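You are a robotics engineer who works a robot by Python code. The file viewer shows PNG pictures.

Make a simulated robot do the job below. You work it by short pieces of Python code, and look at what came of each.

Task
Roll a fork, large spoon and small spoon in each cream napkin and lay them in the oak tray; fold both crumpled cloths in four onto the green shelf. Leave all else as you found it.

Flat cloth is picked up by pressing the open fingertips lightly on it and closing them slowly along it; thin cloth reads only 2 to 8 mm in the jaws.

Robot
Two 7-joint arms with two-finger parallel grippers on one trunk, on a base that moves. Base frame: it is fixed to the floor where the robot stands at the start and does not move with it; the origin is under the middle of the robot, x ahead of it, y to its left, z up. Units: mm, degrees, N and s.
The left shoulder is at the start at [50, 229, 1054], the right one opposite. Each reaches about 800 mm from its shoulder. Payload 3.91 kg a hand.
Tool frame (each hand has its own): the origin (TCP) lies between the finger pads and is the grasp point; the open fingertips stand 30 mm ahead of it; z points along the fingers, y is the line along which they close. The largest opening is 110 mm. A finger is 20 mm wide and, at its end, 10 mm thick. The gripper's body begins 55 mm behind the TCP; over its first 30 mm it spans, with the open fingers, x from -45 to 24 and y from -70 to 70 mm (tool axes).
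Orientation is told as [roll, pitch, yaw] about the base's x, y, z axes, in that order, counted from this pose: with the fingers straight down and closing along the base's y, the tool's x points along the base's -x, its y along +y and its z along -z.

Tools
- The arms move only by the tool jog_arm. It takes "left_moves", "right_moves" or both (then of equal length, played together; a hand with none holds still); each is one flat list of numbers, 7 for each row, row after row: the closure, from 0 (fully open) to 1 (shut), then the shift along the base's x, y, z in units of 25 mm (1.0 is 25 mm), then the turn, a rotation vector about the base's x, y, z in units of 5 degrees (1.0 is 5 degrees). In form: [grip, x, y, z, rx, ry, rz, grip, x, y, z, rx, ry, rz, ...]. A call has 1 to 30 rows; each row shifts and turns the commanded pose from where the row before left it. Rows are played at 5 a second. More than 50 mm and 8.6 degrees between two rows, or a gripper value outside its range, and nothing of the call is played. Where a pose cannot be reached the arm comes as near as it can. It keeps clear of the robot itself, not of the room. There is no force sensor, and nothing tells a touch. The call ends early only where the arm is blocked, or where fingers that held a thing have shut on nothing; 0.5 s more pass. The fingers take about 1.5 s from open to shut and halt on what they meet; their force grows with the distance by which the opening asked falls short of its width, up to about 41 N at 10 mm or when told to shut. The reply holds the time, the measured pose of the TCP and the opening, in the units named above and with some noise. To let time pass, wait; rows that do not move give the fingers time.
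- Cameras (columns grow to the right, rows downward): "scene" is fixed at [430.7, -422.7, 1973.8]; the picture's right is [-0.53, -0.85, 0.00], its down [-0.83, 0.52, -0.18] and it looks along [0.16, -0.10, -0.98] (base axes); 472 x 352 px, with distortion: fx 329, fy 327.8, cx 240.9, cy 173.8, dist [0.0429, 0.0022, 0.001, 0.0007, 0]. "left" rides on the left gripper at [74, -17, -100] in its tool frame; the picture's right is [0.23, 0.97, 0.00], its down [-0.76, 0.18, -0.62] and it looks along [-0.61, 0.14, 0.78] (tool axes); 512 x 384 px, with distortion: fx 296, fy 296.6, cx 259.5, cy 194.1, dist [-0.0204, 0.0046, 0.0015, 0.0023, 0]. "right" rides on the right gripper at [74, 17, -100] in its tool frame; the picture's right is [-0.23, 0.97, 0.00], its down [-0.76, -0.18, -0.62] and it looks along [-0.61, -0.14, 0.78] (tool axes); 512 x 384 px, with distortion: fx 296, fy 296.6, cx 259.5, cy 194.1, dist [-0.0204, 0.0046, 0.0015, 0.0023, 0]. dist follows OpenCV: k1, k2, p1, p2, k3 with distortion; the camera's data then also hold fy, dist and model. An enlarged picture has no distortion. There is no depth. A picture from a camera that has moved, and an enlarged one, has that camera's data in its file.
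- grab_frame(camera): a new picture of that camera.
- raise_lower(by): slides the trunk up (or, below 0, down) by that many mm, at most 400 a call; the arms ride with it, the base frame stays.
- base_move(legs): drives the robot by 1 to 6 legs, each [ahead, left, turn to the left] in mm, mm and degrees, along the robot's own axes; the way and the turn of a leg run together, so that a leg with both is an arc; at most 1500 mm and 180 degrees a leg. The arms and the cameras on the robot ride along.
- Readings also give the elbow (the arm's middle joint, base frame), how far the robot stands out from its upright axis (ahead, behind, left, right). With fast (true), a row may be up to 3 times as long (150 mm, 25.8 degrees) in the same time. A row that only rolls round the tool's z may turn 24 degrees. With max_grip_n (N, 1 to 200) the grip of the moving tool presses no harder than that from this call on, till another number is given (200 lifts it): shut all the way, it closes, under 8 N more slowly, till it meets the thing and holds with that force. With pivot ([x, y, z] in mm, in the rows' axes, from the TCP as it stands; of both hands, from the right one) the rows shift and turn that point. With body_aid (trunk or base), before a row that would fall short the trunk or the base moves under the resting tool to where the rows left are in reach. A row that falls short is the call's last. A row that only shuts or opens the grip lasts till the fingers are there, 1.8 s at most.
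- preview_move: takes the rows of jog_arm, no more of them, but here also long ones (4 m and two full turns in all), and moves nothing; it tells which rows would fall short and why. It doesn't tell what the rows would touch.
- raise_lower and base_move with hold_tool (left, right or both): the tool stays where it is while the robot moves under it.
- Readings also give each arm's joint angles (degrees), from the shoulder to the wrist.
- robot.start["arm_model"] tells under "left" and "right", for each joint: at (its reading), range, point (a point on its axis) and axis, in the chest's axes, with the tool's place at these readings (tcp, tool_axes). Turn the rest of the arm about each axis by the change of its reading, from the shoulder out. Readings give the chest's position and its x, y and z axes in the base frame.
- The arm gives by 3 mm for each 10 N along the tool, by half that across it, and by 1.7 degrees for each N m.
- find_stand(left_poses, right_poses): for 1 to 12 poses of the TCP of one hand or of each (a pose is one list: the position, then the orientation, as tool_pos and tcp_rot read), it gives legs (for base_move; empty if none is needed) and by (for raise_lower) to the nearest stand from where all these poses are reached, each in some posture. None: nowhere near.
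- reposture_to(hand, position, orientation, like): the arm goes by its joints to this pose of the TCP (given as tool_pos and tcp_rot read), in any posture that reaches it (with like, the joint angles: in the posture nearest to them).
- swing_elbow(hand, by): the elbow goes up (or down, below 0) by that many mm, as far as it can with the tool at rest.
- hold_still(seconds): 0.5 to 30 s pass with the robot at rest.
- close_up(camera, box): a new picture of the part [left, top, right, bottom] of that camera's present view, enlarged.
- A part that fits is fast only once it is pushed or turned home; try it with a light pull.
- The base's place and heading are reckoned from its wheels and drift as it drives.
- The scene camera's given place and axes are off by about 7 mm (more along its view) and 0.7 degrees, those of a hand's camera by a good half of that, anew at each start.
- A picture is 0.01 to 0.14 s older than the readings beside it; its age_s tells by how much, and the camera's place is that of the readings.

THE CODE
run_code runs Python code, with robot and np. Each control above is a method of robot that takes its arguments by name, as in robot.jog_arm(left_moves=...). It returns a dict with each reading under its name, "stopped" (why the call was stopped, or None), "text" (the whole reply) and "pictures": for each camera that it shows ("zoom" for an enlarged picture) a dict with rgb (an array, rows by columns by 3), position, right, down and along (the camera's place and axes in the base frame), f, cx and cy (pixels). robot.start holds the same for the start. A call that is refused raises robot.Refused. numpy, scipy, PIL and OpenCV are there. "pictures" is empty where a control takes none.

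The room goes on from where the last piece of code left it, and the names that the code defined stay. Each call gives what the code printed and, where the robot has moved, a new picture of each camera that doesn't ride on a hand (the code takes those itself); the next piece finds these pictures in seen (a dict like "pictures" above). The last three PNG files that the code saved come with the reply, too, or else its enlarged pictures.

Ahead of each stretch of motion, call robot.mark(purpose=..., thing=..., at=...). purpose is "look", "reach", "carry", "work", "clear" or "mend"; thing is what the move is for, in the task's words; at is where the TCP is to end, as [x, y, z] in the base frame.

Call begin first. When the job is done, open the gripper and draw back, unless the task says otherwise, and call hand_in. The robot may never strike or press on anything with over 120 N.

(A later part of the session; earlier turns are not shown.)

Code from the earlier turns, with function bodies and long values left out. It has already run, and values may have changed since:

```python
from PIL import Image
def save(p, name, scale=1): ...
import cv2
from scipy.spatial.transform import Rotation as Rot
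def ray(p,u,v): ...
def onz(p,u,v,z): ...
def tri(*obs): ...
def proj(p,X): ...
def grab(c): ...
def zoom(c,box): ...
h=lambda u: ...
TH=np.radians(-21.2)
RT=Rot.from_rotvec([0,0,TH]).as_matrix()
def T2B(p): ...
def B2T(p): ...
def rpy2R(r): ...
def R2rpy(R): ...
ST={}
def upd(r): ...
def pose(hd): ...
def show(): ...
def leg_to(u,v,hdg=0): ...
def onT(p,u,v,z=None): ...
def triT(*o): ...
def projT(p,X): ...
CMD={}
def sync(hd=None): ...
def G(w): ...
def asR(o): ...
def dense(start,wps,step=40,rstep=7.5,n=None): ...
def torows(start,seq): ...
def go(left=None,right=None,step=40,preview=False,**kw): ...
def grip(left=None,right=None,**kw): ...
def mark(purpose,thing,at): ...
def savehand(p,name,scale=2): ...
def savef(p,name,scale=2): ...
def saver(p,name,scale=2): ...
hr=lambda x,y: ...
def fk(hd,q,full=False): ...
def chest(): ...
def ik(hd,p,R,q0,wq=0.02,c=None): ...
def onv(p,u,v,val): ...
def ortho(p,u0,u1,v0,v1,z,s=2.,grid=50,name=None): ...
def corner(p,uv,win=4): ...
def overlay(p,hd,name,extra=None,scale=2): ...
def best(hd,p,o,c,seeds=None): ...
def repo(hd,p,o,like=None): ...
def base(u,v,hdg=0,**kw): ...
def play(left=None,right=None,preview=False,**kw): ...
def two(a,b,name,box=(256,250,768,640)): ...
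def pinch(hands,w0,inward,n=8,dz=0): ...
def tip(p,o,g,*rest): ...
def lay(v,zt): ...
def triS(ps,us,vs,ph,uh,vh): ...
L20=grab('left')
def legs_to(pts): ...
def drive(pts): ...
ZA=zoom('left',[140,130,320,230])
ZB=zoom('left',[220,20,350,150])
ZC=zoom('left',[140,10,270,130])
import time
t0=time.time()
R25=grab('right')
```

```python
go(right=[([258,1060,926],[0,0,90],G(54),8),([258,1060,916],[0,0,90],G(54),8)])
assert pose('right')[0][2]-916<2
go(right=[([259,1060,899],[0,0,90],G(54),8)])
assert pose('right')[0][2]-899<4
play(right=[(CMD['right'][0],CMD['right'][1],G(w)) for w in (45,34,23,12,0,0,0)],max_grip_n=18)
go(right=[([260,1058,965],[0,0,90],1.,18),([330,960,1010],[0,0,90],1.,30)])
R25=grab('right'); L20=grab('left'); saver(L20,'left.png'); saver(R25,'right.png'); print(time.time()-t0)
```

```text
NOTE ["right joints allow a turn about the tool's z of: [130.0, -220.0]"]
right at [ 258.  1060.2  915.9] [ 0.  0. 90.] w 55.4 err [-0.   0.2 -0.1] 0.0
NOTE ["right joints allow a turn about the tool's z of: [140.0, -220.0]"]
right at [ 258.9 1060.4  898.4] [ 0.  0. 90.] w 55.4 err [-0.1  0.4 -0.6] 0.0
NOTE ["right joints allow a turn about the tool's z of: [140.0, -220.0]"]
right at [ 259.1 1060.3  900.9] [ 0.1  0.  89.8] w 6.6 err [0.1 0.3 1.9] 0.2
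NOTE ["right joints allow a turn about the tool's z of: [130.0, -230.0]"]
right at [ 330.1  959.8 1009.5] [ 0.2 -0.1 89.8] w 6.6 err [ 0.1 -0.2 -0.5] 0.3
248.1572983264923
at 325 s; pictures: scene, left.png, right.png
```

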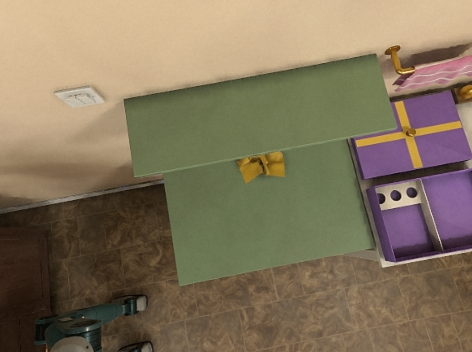

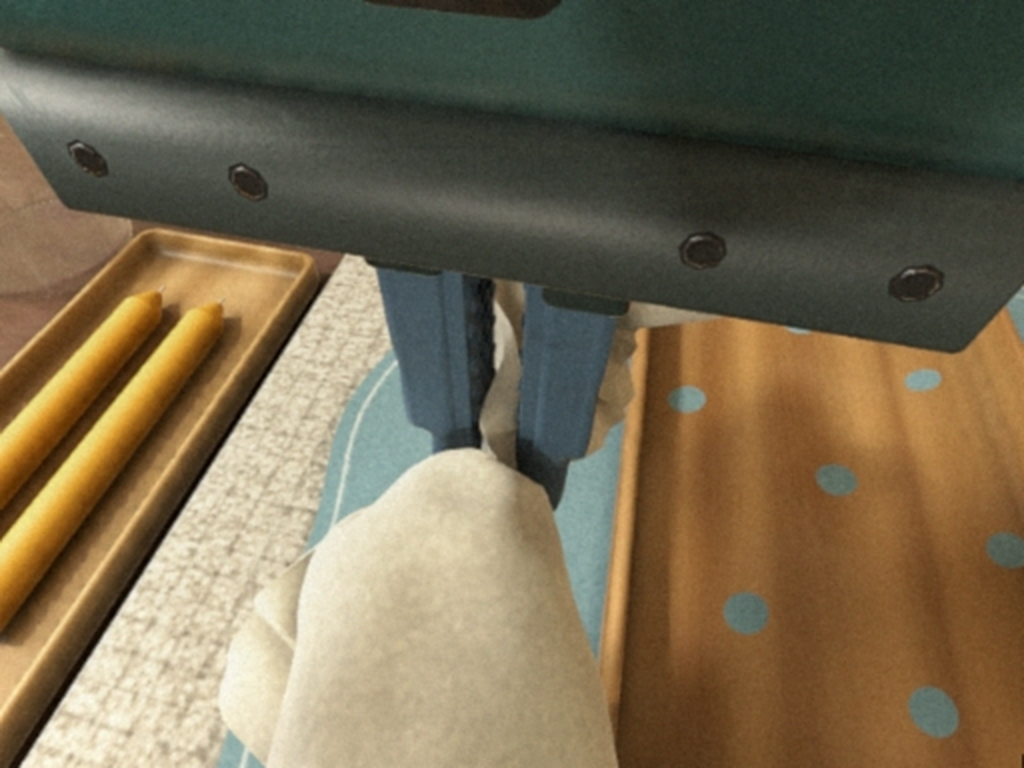

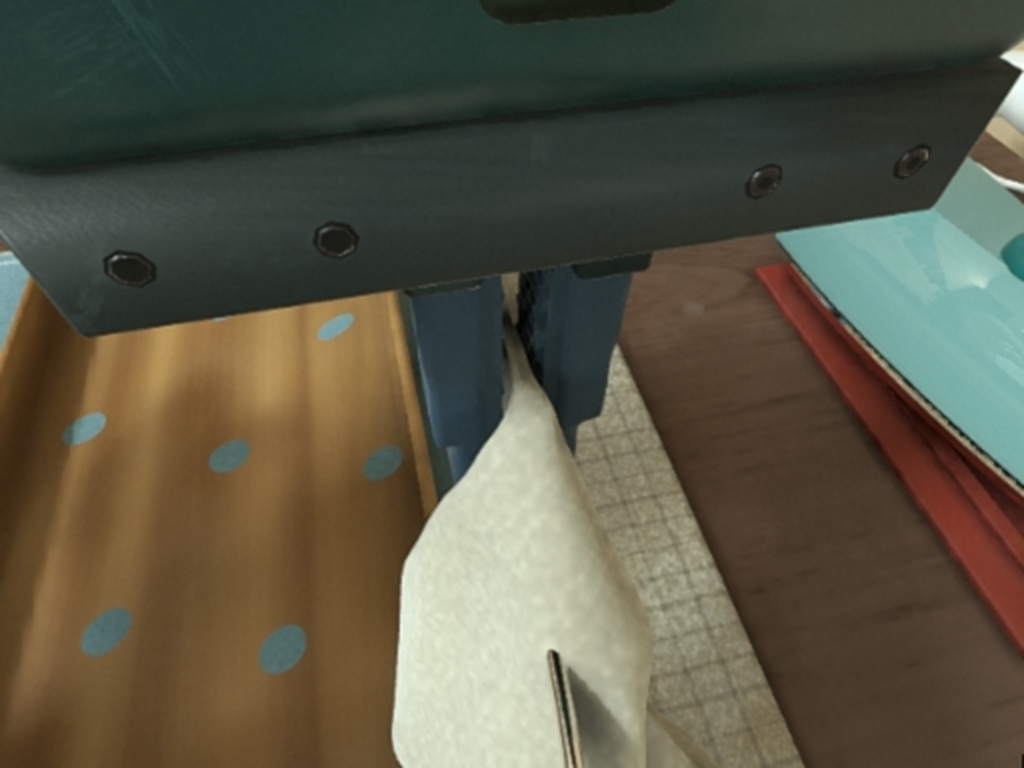

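```python
def drive1(pts):
    for p in pts:
        try: drive([p])
        except robot.Refused as e:
            print(e); upd(robot.hold_still(seconds=0.5)); sync(); show(); break
        if ST['stopped']: break
mark('mend','napkin rolls',[590,-215,1010])
drive1([(30,120,50),(110,-345,0)])
R25=grab('right'); L20=grab('left'); saver(L20,'left.png'); saver(R25,'right.png'); print(time.time()-t0)
```

```text
left [ 220.7  565.1 1009.9] [ 0.2  0.  51.6] w 7.9 q [114.1, 34.6, -97.0, 93.3, -70.0, 95.9, -120.5] elb [ -76.3  587.  1162.8]
right [ 424.7  404.1 1009.7] [ 0.2  0.1 51.5] w 6.3 q [110.8, 29.7, -92.8, 90.1, 108.3, -97.4, 60.2] elb [ 517.1  121.4 1155. ]
base [ 38.  112.5] 50.5 chest z 1056.4 t 340.7 stopped None out [520.0, 300.0, 450.0, 430.0]
left [ 564.  -187.8 1009.9] [ 0.2  0.  -0.3] w 7.9 q [114.1, 34.6, -97.0, 93.3, -70.0, 95.9, -120.5] elb [ 397.7   58.7 1163. ]
right [ 563.1 -447.4 1009.7] [ 0.1  0.1 -0.3] w 6.3 q [110.8, 29.7, -92.8, 90.0, 108.3, -97.4, 60.2] elb [ 398.3 -694.8 1154.9]
base [  94.1 -321.9] -1.6 chest z 1056.4 t 345.3 stopped None out [520.0, 300.0, 450.0, 430.0]
694.9738645553589
at 345 s; pictures: scene, left.png, right.png
```

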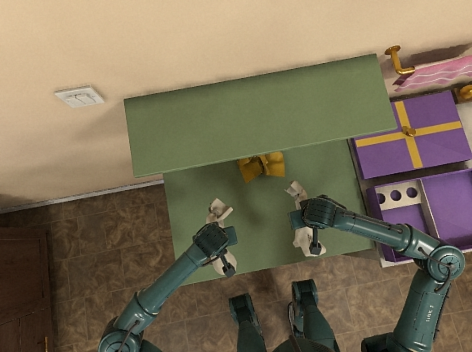

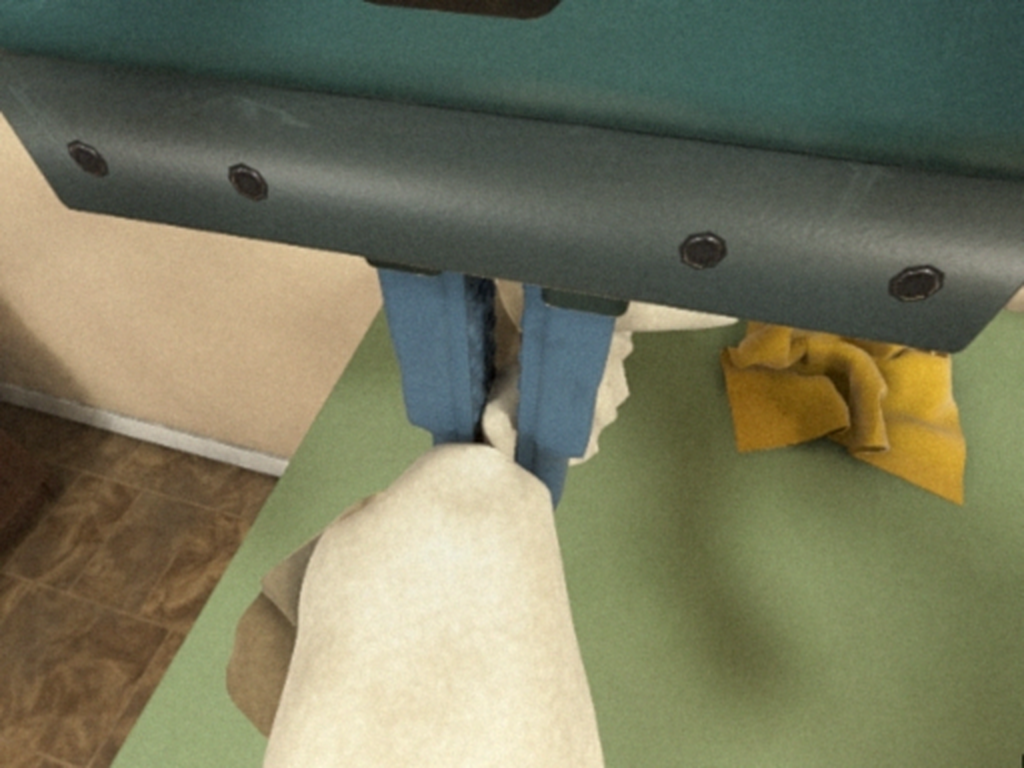

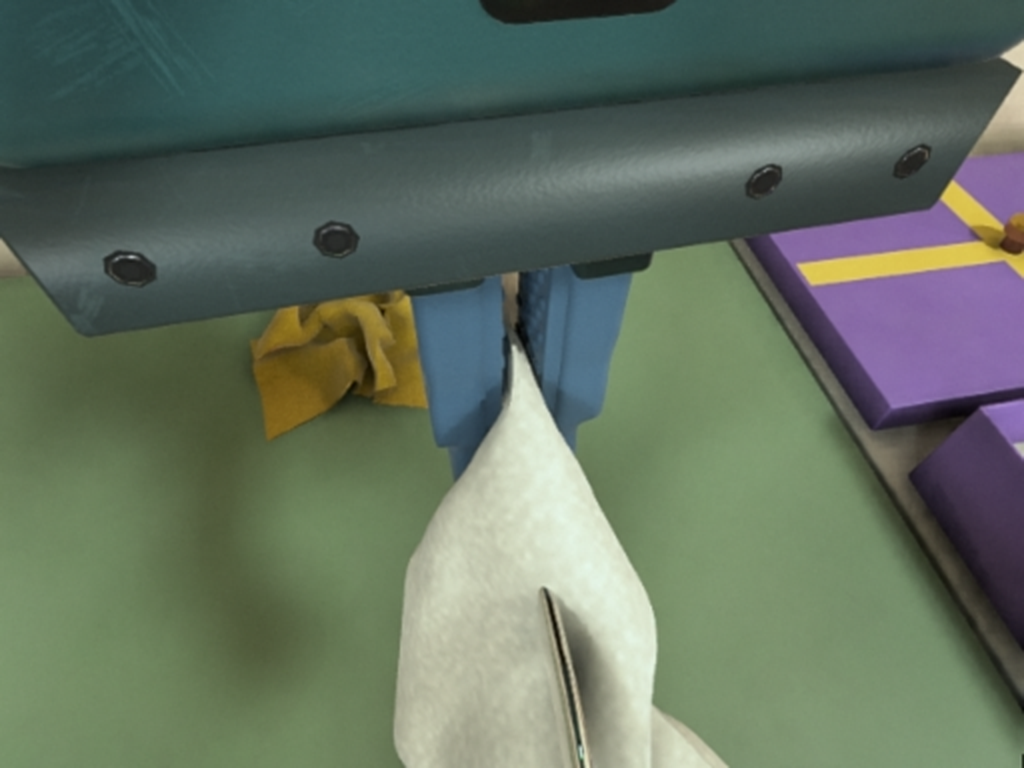

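```python
a=onT(L20,*hr(380,310),758); b=onT(L20,*hr(112,767),758); c=onT(R25,*hr(728,240),759); d=onT(R25,*hr(1000,672),759)
print(a,b,c,d, onT(L20,*hr(740,451),758),onT(L20,*hr(962,502),758),onT(R25,*hr(269,439),759))
RT0=RT.copy(); T0=np.zeros(3)
def T2B(p): return RT@np.array(p,float)+T0
def B2T(p): return RT.T@(np.array(p,float)-T0)
SC_OFF=np.array([9.,4.,0.])
def toT(p,scene):
    q=dict(p); M=RT0.T if scene else RT.T
    q['position']=(RT0.T@np.array(p['position'])+SC_OFF) if scene else B2T(p['position'])
    for k in('right','down','along'): q[k]=M@np.array(p[k])
    return q
def grab(c): return toT(robot.grab_frame(camera=c)['pictures'][c],c=='scene')
def zoom(c,box): return toT(robot.close_up(camera=c,box=list(map(float,box)))['pictures']['zoom'],c=='scene')
onT=lambda p,u,v,z=758: onz(p,u,v,z)
triT=tri
projT=proj
def ortho(p,u0,u1,v0,v1,z,s=2.,grid=50,name=None):
    H=int((u1-u0)*s);W=int((v1-v0)*s)
    uu=u1-(np.arange(H)+.5)/s; vv=v1-(np.arange(W)+.5)/s
    U,V=np.meshgrid(uu,vv,indexing='ij'); X=np.stack([U,V,np.full_like(U,z)],-1).reshape(-1,3)-np.array(p['position'])
    c=np.stack([X@p['right'],X@p['down'],X@p['along']],1); x=c[:,0]/c[:,2];y=c[:,1]/c[:,2]
    if 'dist' in p:
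        k1,k2,p1,p2,k3=p['dist']; r2=x*x+y*y; k=1+k1*r2+k2*r2*r2
        x,y=x*k+2*p1*x*y+p2*(r2+2*x*x), y*k+p1*(r2+2*y*y)+2*p2*x*y
    mx=(x*p['f']+p['cx']);my=(y*p.get('fy',p['f'])+p['cy']); mx[c[:,2]<=0]=-1
    im=cv2.remap(np.asarray(p['rgb']).astype(np.uint8),mx.reshape(H,W).astype(np.float32),my.reshape(H,W).astype(np.float32),cv2.INTER_CUBIC)
    if grid:
        ov=im.copy()
        for g in range(int(np.ceil(u0/grid))*grid,int(u1)+1,grid):
            yy=int((u1-g)*s); cv2.line(ov,(0,yy),(W,yy),(0,255,255),1)
        for g in range(int(np.ceil(v0/grid))*grid,int(v1)+1,grid):
            xx=int((v1-g)*s); cv2.line(ov,(xx,0),(xx,H),(0,255,255),1)
        im=cv2.addWeighted(im,.7,ov,.3,0)
        for g in range(int(np.ceil(u0/grid))*grid,int(u1)+1,grid): cv2.putText(im,str(g),(2,int((u1-g)*s)-2),0,.42,(255,255,255),1)
        for g in range(int(np.ceil(v0/grid))*grid,int(v1)+1,grid): cv2.putText(im,str(g),(int((v1-g)*s)+2,H-4),0,.42,(255,255,255),1)
    if name: Image.fromarray(im).save(name)
    return im
def register(dang,meas,true):
    """things measured in the present T frame appear turned by dang (deg) and at meas instead of true"""
    global RT,TH,T0
    pb=T2B([meas[0],meas[1],0]); TH=TH+np.radians(dang); RT=Rot.from_rotvec([0,0,TH]).as_matrix()
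    T0=pb-RT@np.array([true[0],true[1],0.]); sync()
def top(name='o1.png',z=758):
    Z=zoom('scene',[160,135,390,295]); ortho(Z,410,850,-710,25,z,1.5,name=name); return Z
Z=top(); 
```

```text
[814.3 -23.1 758. ] [477.4  -4.  758. ] [ 871.1 -737.1  759. ] [ 495.6 -712.9  759. ] [ 738.4 -315.6  758. ] [ 729.7 -459.1  758. ] [ 746.7 -322.5  759. ]
at 348 s; pictures: o1.png
```

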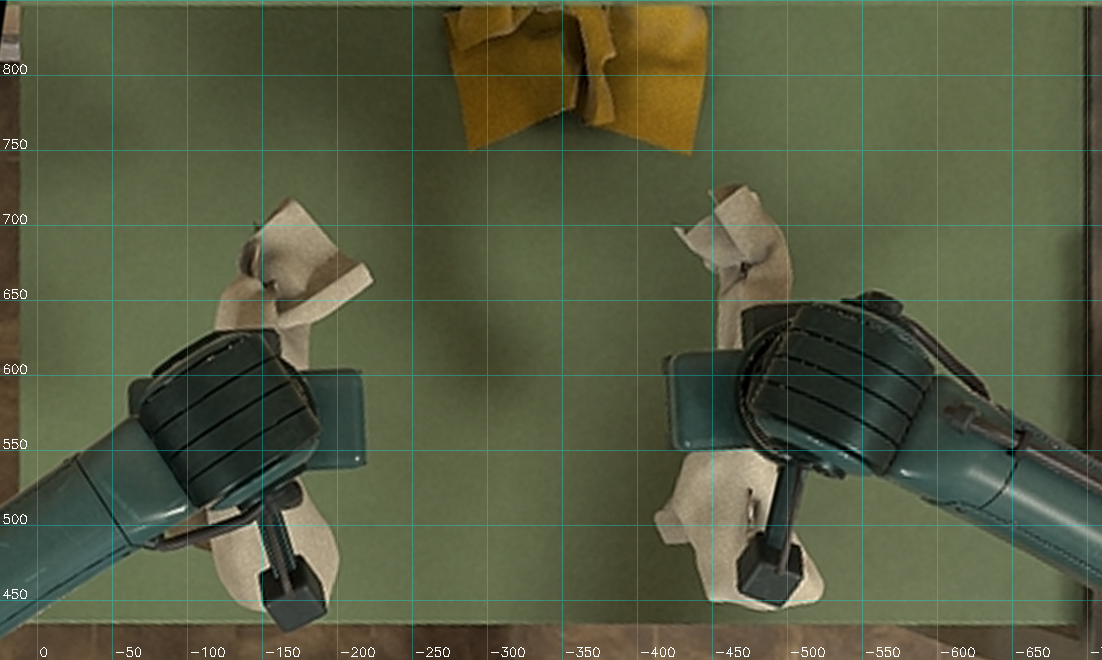

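```python
import inspect
register(-3.4,(742,-319),(748,-288))
show()
Z=top('r_top.png')
L=grab('left');Rr=grab('right')
saver(L,'r_L.png');saver(Rr,'r_R.png')
```

```text
left [ 562.5 -167.6 1009.9] [0.2 0.  3.1] w 7.9 q [114.1, 34.6, -97.0, 93.3, -70.0, 95.9, -120.5] elb [ 381.9   68.6 1163. ]
right [ 577.  -426.8 1009.7] [0.1 0.1 3.1] w 6.3 q [110.8, 29.7, -92.8, 90.0, 108.3, -97.4, 60.2] elb [ 427.2 -683.5 1154.9]
base [ 101.4 -329.3] 1.8 chest z 1056.4 t 345.3 stopped None out [520.0, 300.0, 450.0, 430.0]
at 350 s; pictures: r_top.png, r_L.png, r_R.png
```

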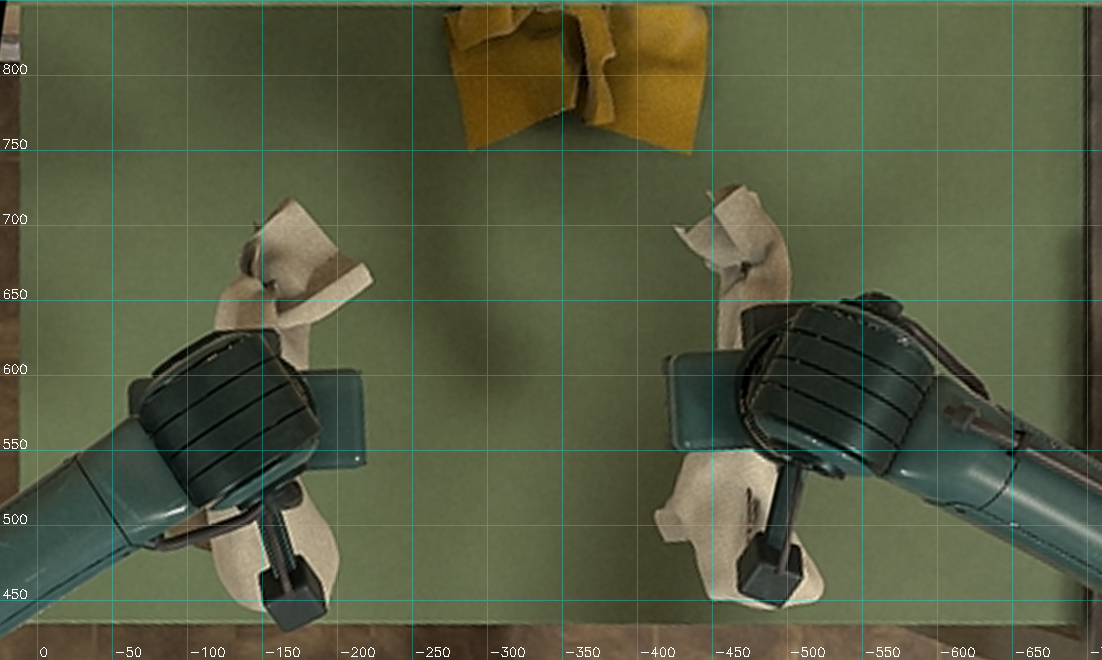

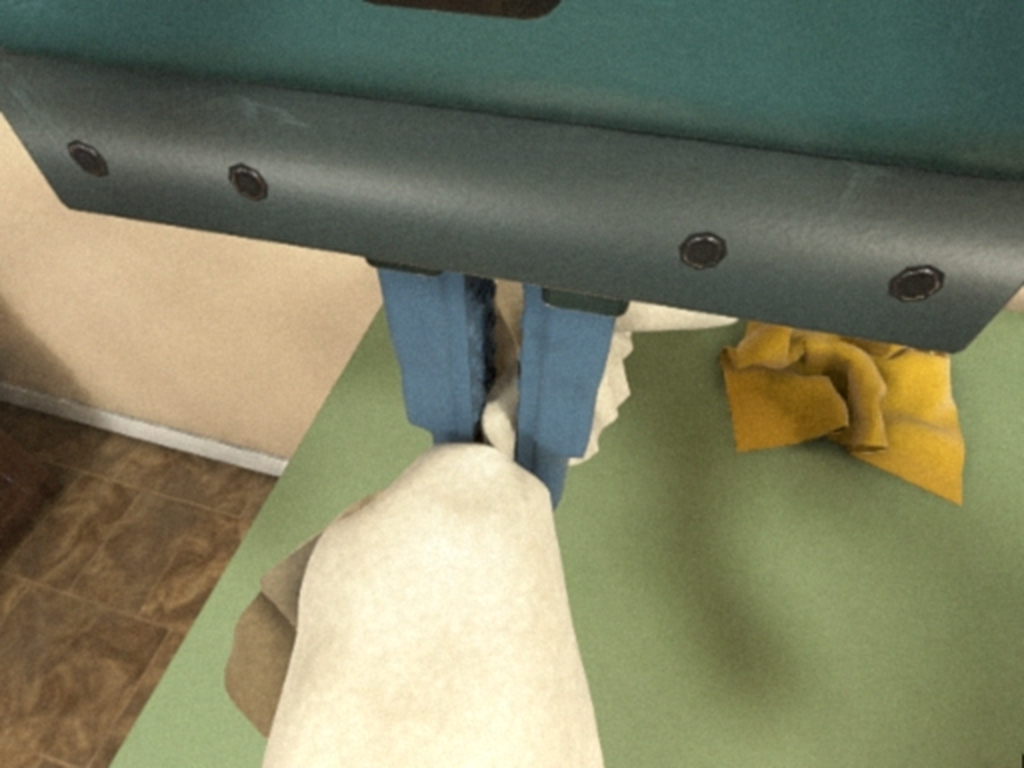

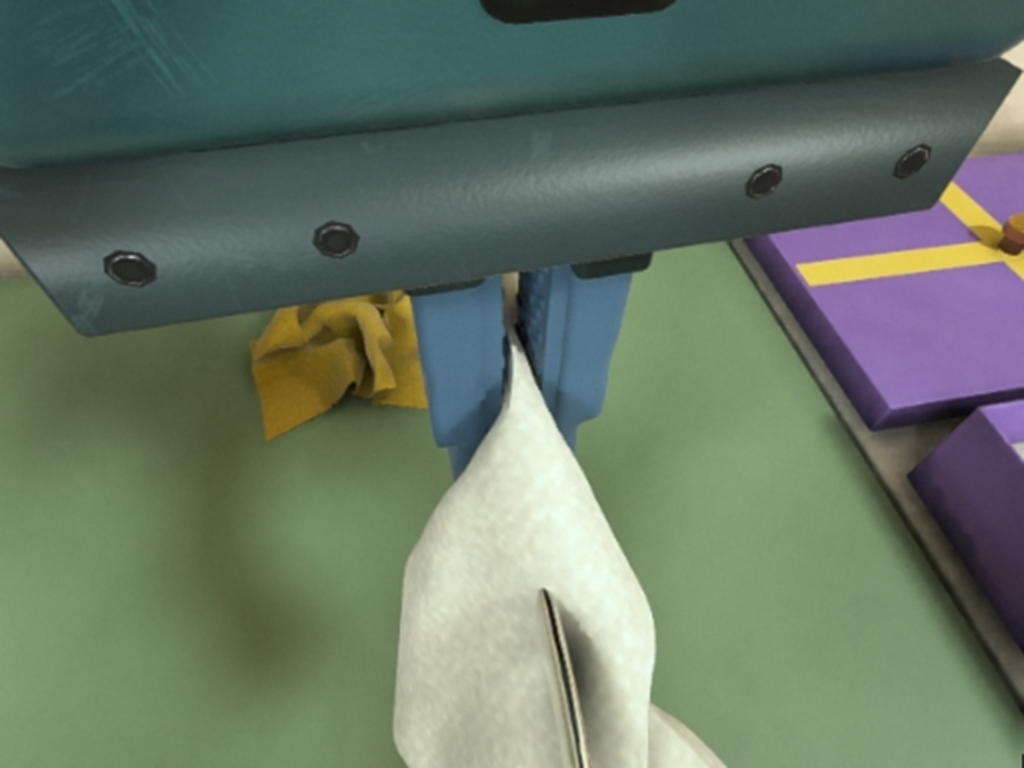

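```python
a=ortho(L,420,980,-720,40,758,1.3,name='r_oL.png'); b=ortho(Rr,420,980,-720,40,758,1.3,name='r_oR.png')
```

```text
at 350 s; pictures: r_oL.png, r_oR.png
```

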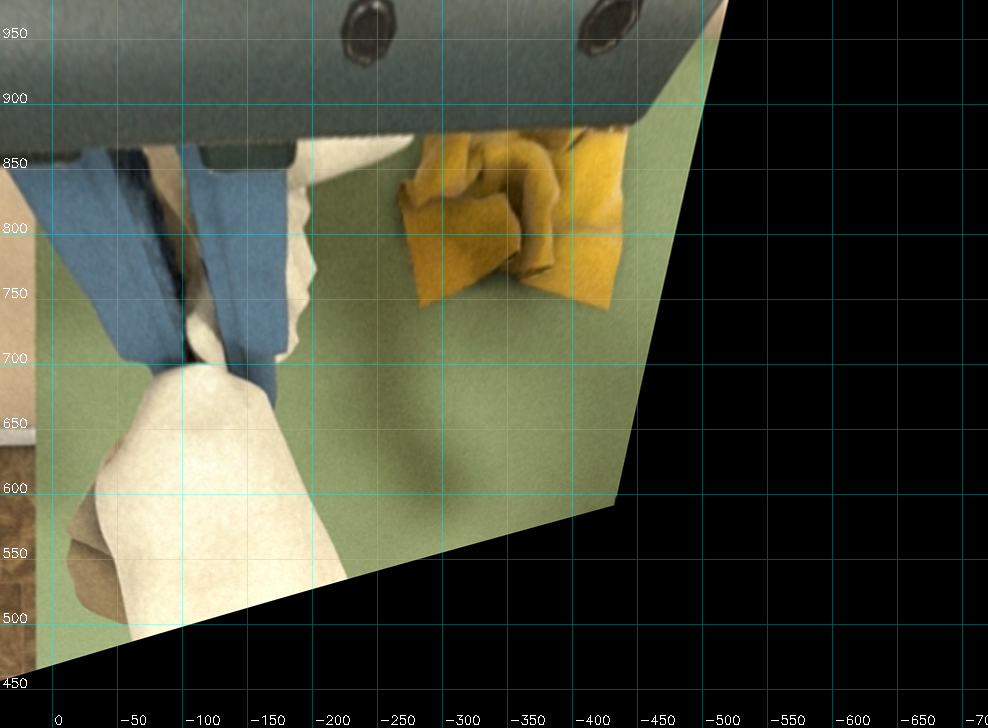

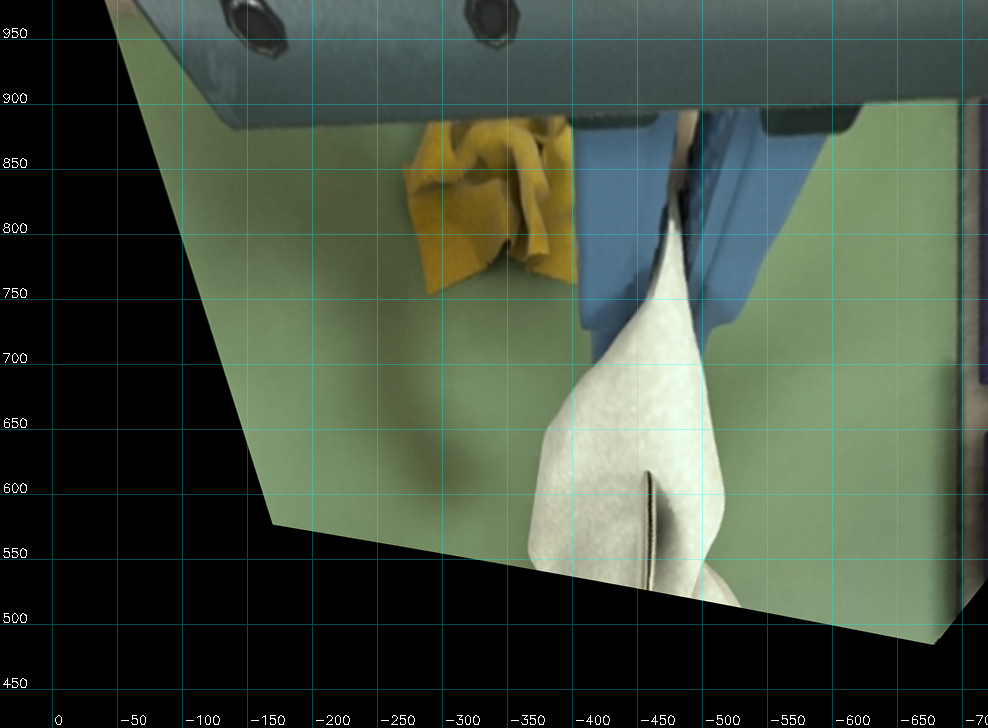

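```python
mark('mend','napkin rolls',(590,-165,793))
go(left=[((585,-165,900),(0,0,70),1.0),((590,-165,830),(0,0,90),1.0,25),((590,-165,794),(0,0,90),1.0,15)],
   right=[((585,-500,900),(0,0,-70),1.0),((590,-525,830),(0,0,-90),1.0,25),((590,-525,796),(0,0,-90),1.0,15)],max_grip_n=18)
L=grab('left');Rr=grab('right')
saver(L,'s_L.png');saver(Rr,'s_R.png');Z=top('s_top.png')
```

```text
NOTE ["left joints allow a turn about the tool's z of: [130.0, -210.0]", "right joints allow a turn about the tool's z of: [30.0, -310.0]"]
left at [ 589.7 -165.5  795.4] [ 0.  -0.1 89.9] w 7.9 err [-0.3 -0.5  1.4] 0.1
right at [ 590.4 -525.3  798.7] [  0.4   0.  -90. ] w 6.3 err [ 0.4 -0.3  2.7] 0.4
at 356 s; pictures: scene, s_L.png, s_R.png, s_top.png
```

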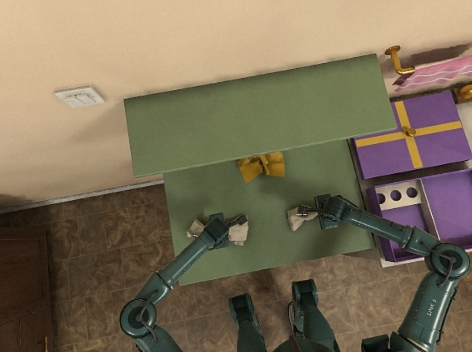

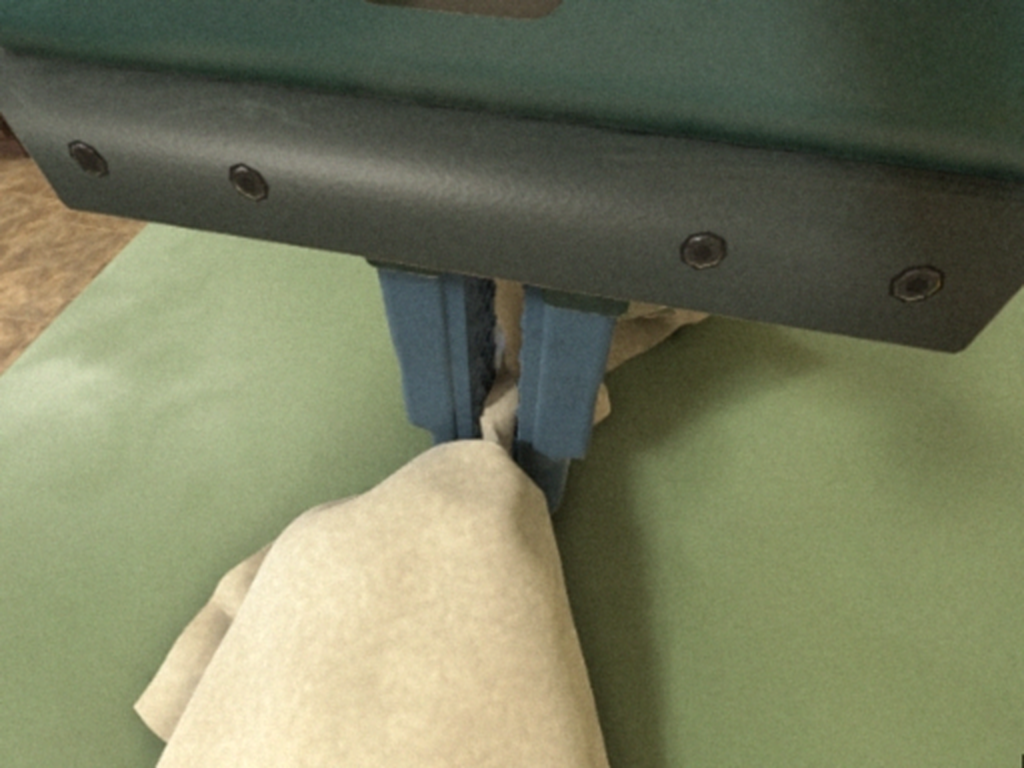

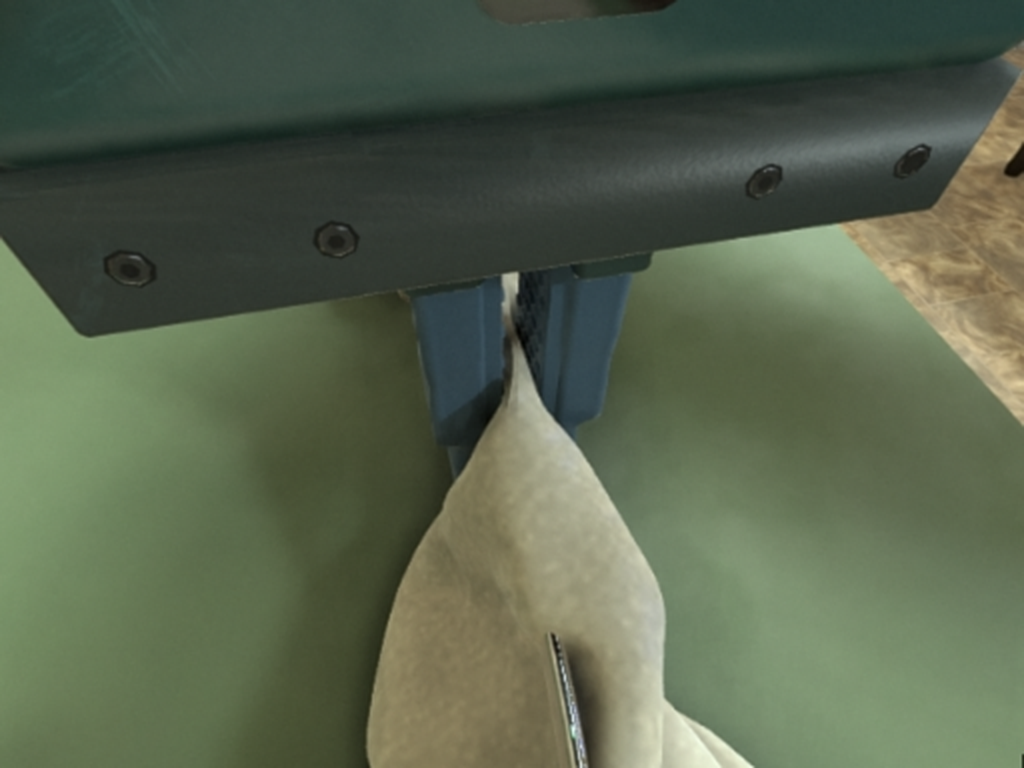

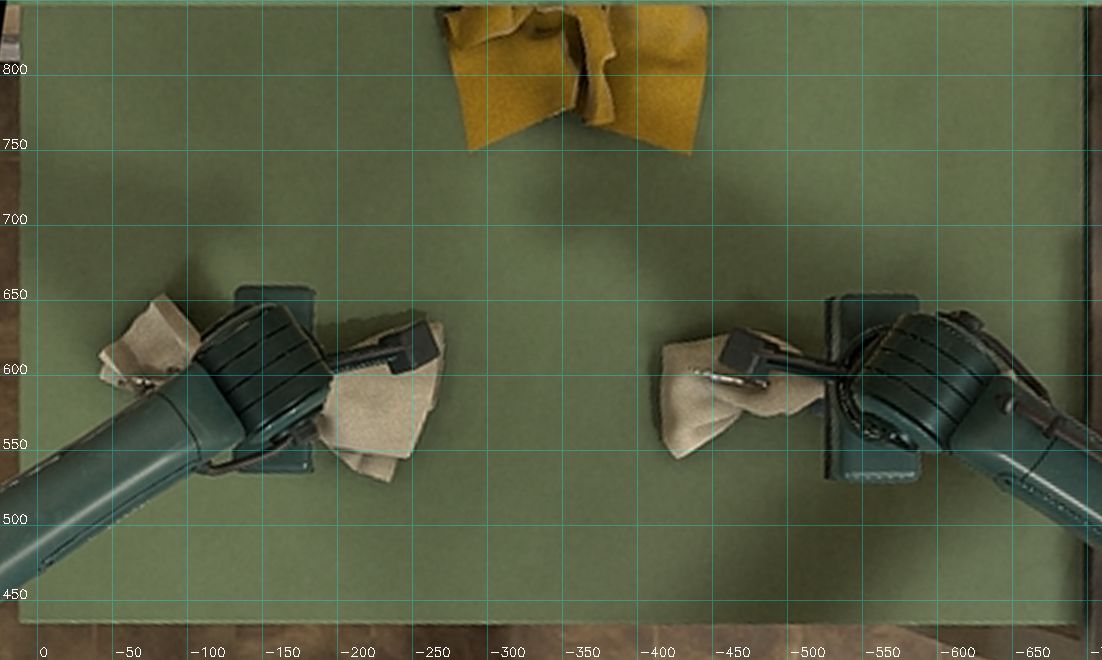

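```python
mark('clear','napkin rolls',(560,-165,930))
go(left=[((590,-165,796),(0,0,90),G(50),2),((590,-165,850),(0,0,90),G(60),25),((540,-150,930),(0,0,0),G(40))],
   right=[((590,-525,799),(0,0,-90),G(50),3),((590,-525,850),(0,0,-90),G(60),25),((540,-540,930),(0,0,0),G(40))],max_grip_n=30)
L=grab('left');Rr=grab('right')
saver(L,'t_L.png');saver(Rr,'t_R.png');Z=top('t_top.png')
```

```text
NOTE ["left joints allow a turn about the tool's z of: [50.0, -310.0]", "right joints allow a turn about the tool's z of: [110.0, -230.0]"]
left at [ 540.1 -149.8  929.9] [-0.  -0.1  0. ] w 39.9 err [ 0.1  0.2 -0.1] 0.1
right at [ 539.6 -540.6  929.8] [-0.2 -0.2 -0.1] w 41.6 err [-0.4 -0.6 -0.2] 0.3
at 360 s; pictures: scene, t_L.png, t_R.png, t_top.png
```

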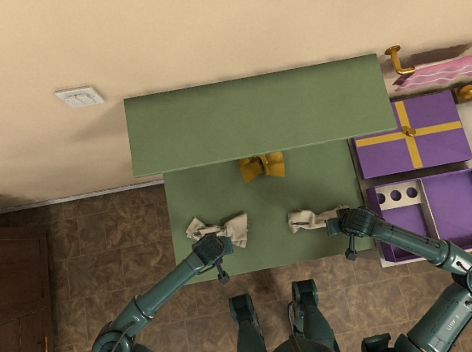

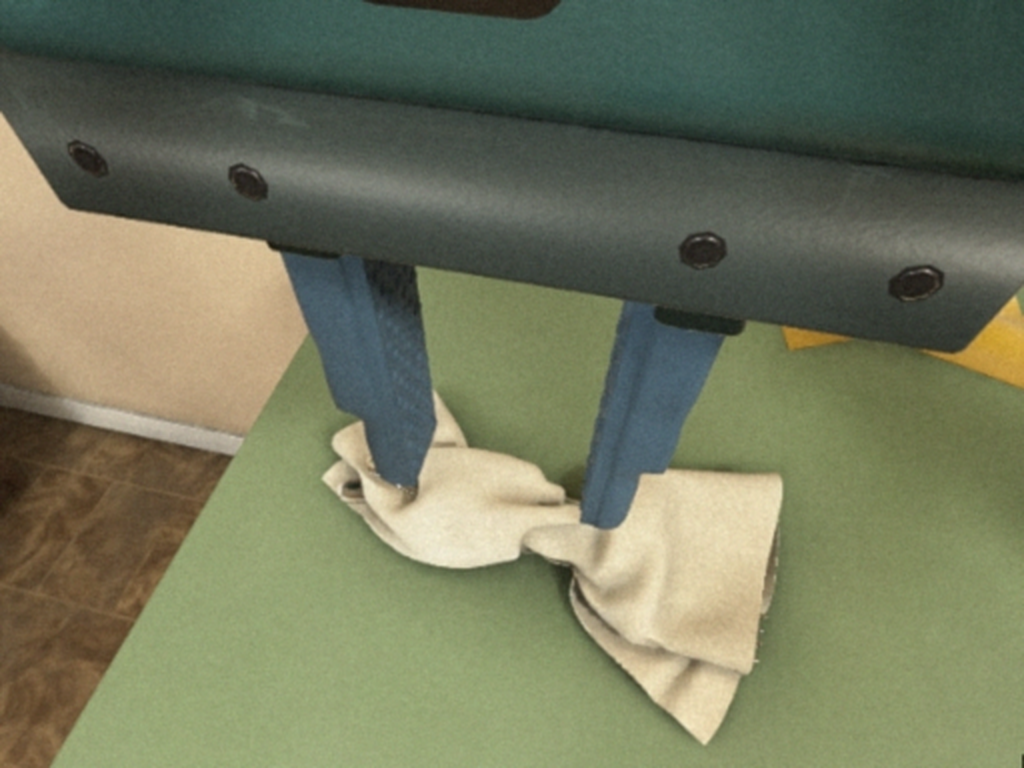

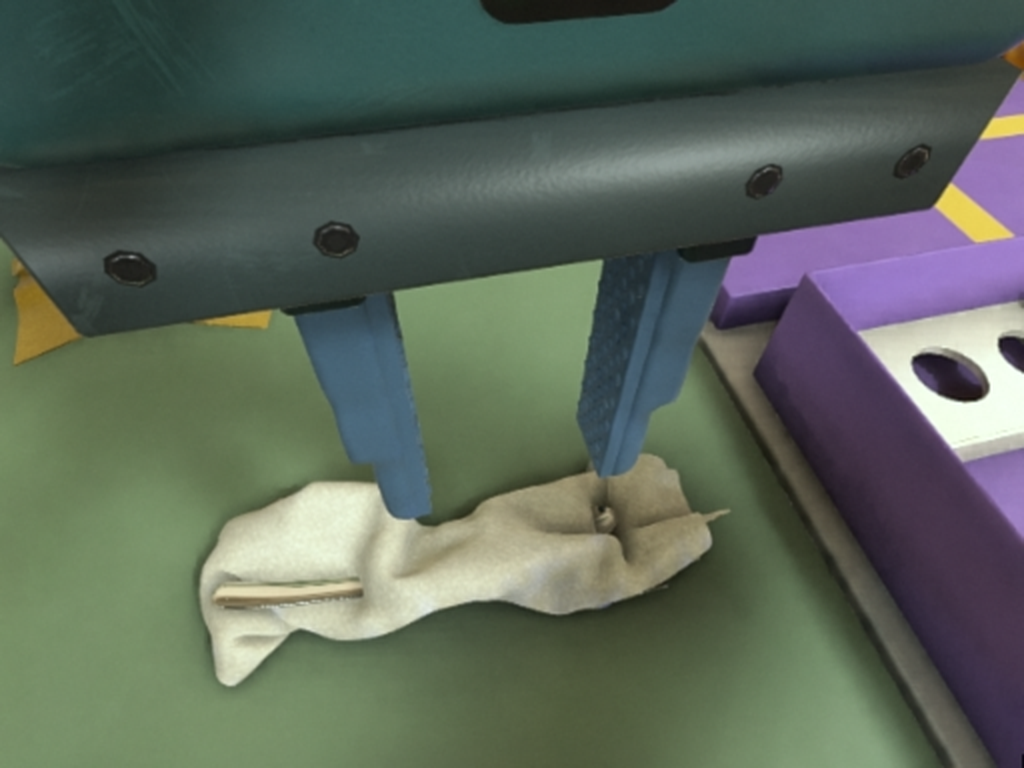

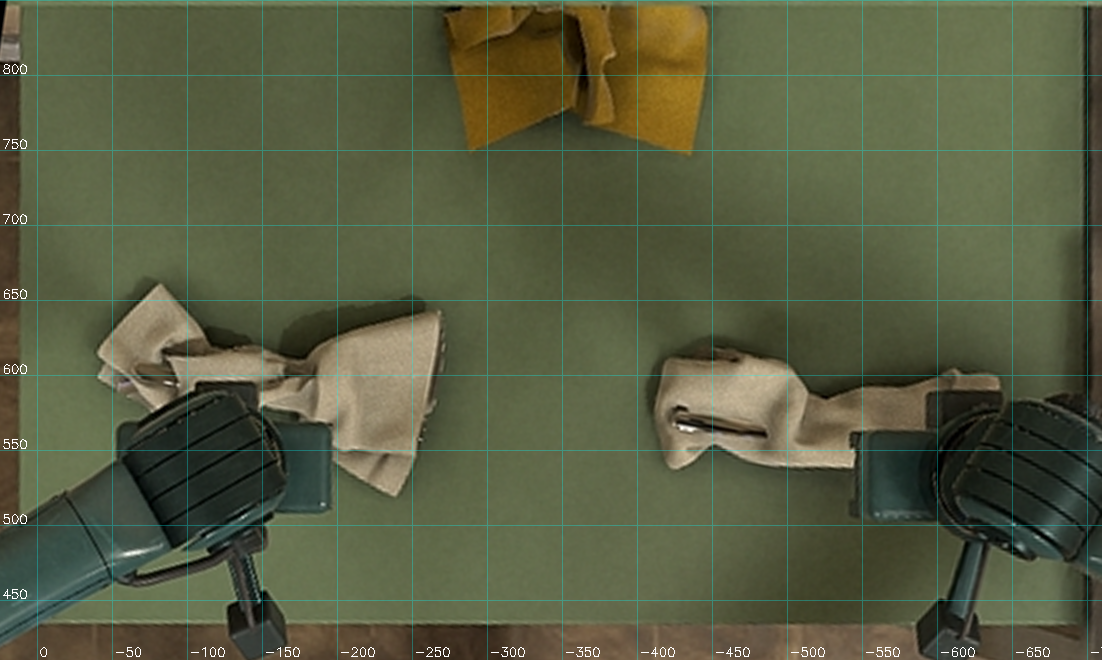

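```python
zl=zoom('left',[100,0,370,200]); zr=zoom('right',[135,10,425,190])
saver(zl,'u_L.png',2);saver(zr,'u_R.png',2)
Z=zoom('scene',[175,195,365,260]); ortho(Z,490,700,-680,0,770,2,name='u_top.png')
```

```text
at 360 s; pictures: u_L.png, u_R.png, u_top.png
```

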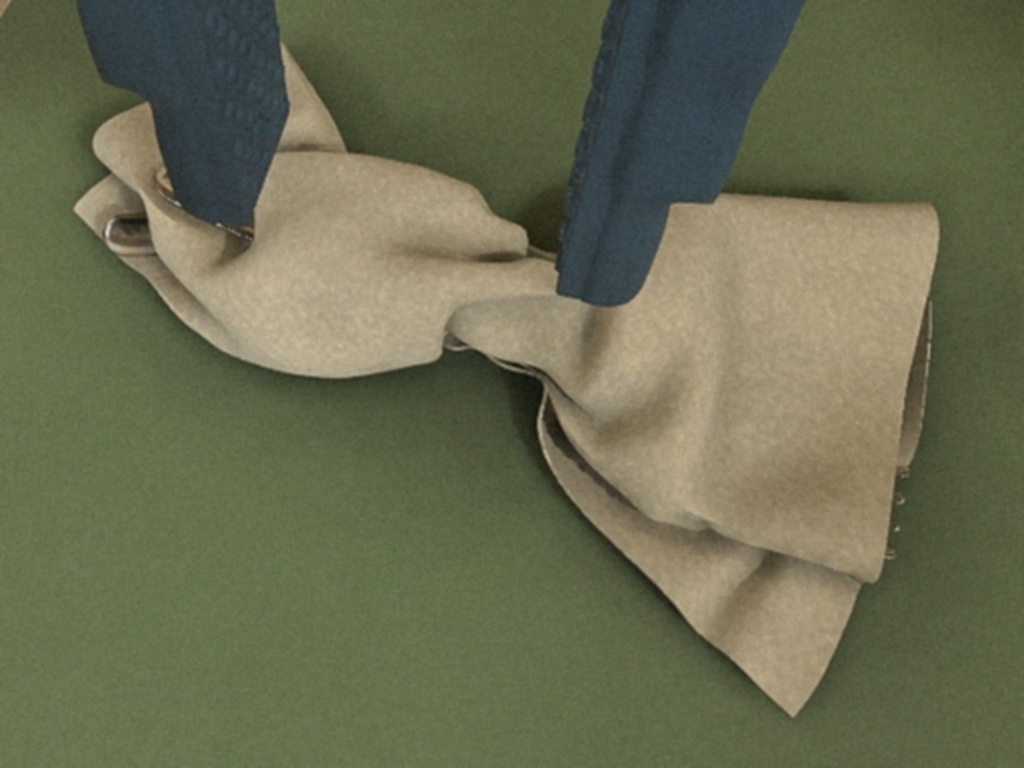

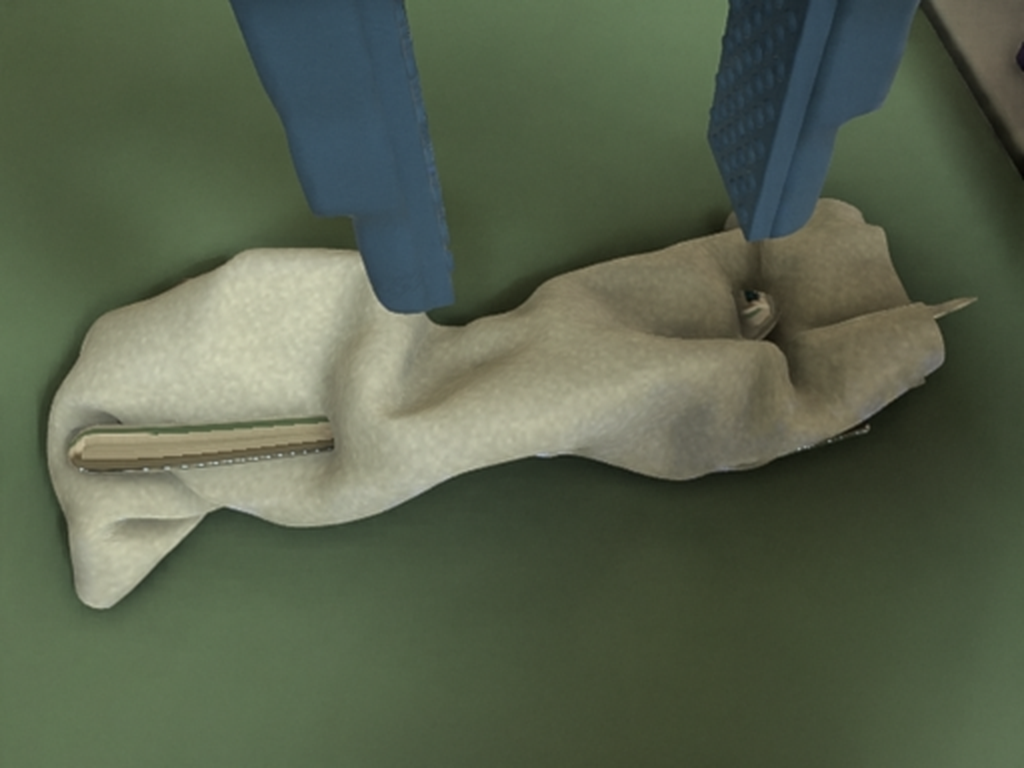

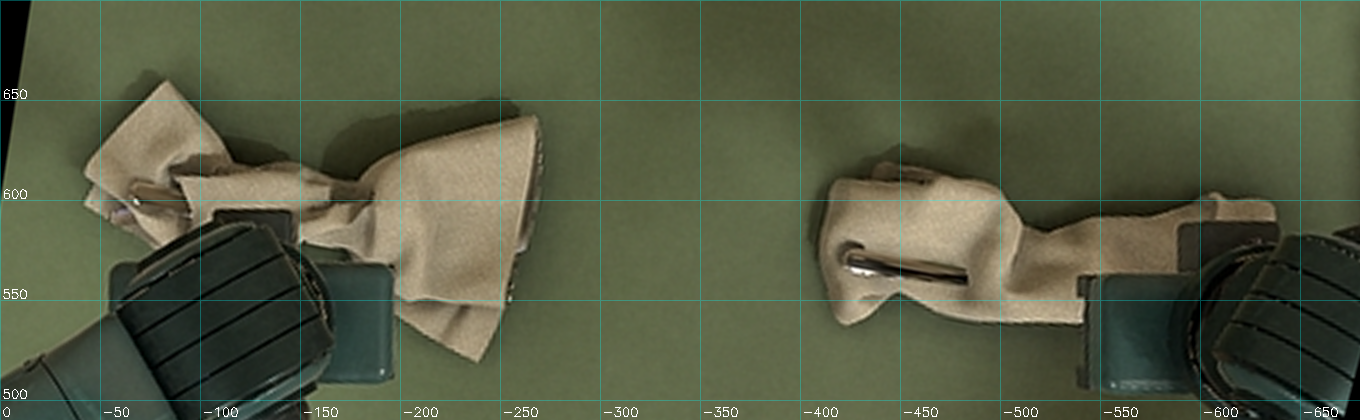

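```python
print(zl['rgb'].shape)
for z in (758,765,772): print(z,onT(zl,*hr(280,42),z),onT(zl,*hr(345,150),z), onT(zl,*hr(795,715),z))
```

```text
(384, 512, 3)
758 [663.  -77.8 758. ] [ 629.5 -108.1  758. ] [ 516.6 -237.3  758. ]
765 [658.  -80.1 765. ] [ 625.4 -109.6  765. ] [ 515.3 -235.5  765. ]
772 [652.9 -82.4 772. ] [ 621.2 -111.1  772. ] [ 514.1 -233.7  772. ]
at 360 s; pictures: none, as the robot has not moved
```

```python
mark('mend','cream napkin',(644,-79,788))
go(left=[((635,-85,850),(0,0,0),G(45)),((644,-79,810),(0,0,0),G(45),25),((644,-79,788.5),(0,0,0),G(45),10)])
L=grab('left');saver(L,'v_L0.png')
pinch(['left'],45,{})
L=grab('left');saver(L,'v_L1.png')
```

```text
NOTE ["left joints allow a turn about the tool's z of: [20.0, -320.0]"]
left at [643.8 -79.7 789.4] [0.  0.1 0. ] w 44.9 err [-0.2 -0.7  0.9] 0.1
NOTE ["left joints allow a turn about the tool's z of: [20.0, -320.0]"]
left at [643.4 -79.6 789.4] [0.  0.1 0. ] w 2.6 err [-0.6 -0.6  0.9] 0.1
at 376 s; pictures: scene, v_L0.png, v_L1.png
```

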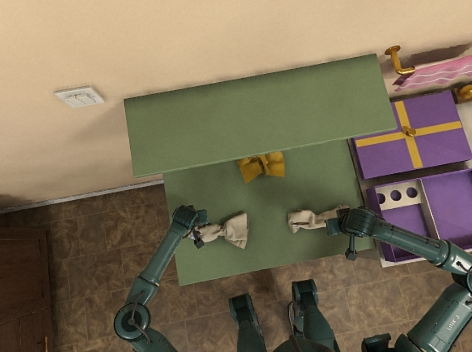

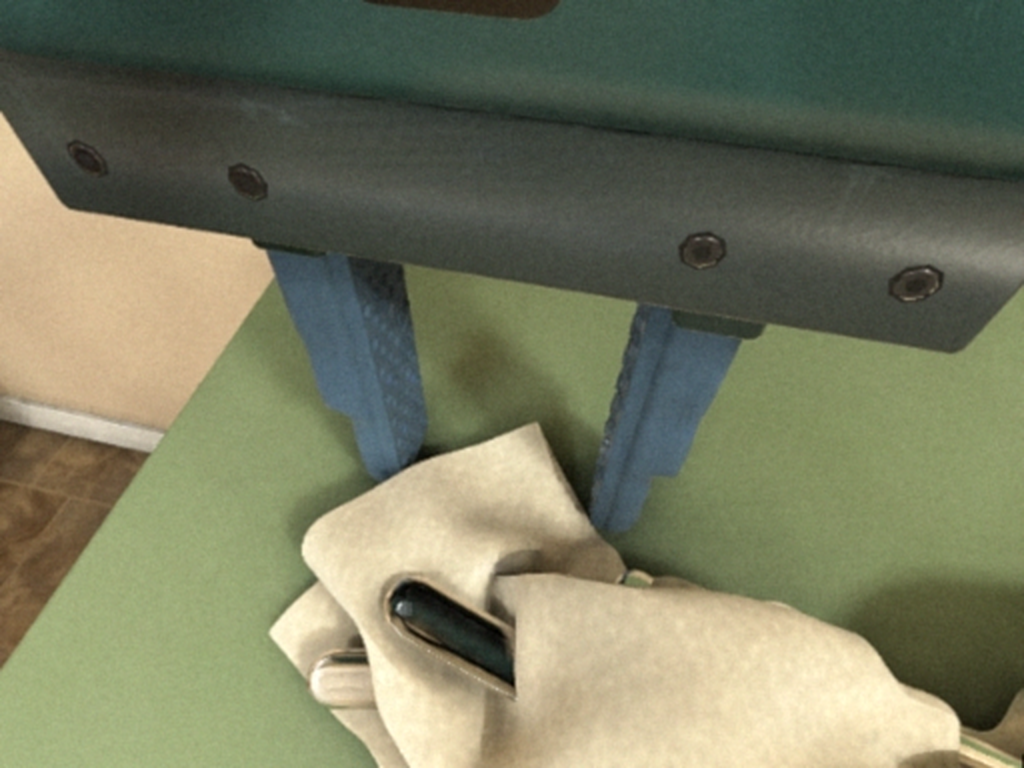

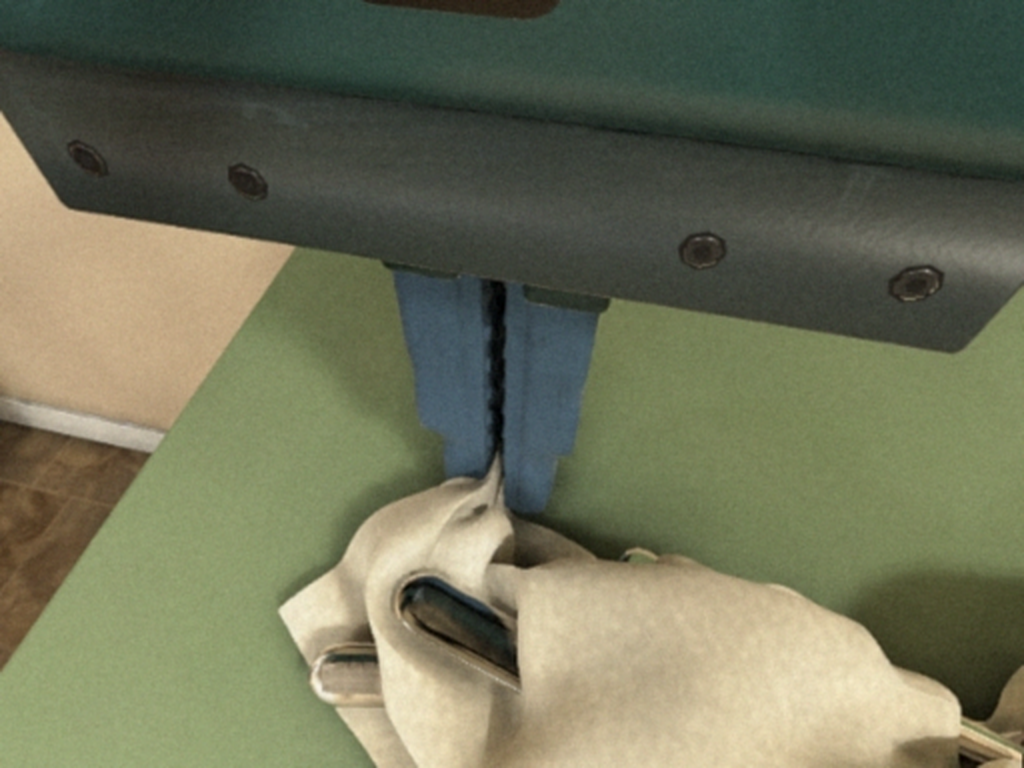

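```python
mark('mend','cream napkin',(625,-130,960))
go(left=[((635,-95,870),(0,0,0),1.0,20),((625,-130,960),(0,0,0),1.0,20)])
L=grab('left');saver(L,'w_L.png')
Z=zoom('scene',[170,185,290,275]);save(Z,'w_Z.png',2)
```

```text
NOTE ["left joints allow a turn about the tool's z of: [30.0, -320.0]"]
left at [ 624.3 -130.6  959.9] [0.  0.1 0. ] w 2.6 err [-0.7 -0.6 -0.1] 0.1
at 380 s; pictures: scene, w_L.png, w_Z.png
```

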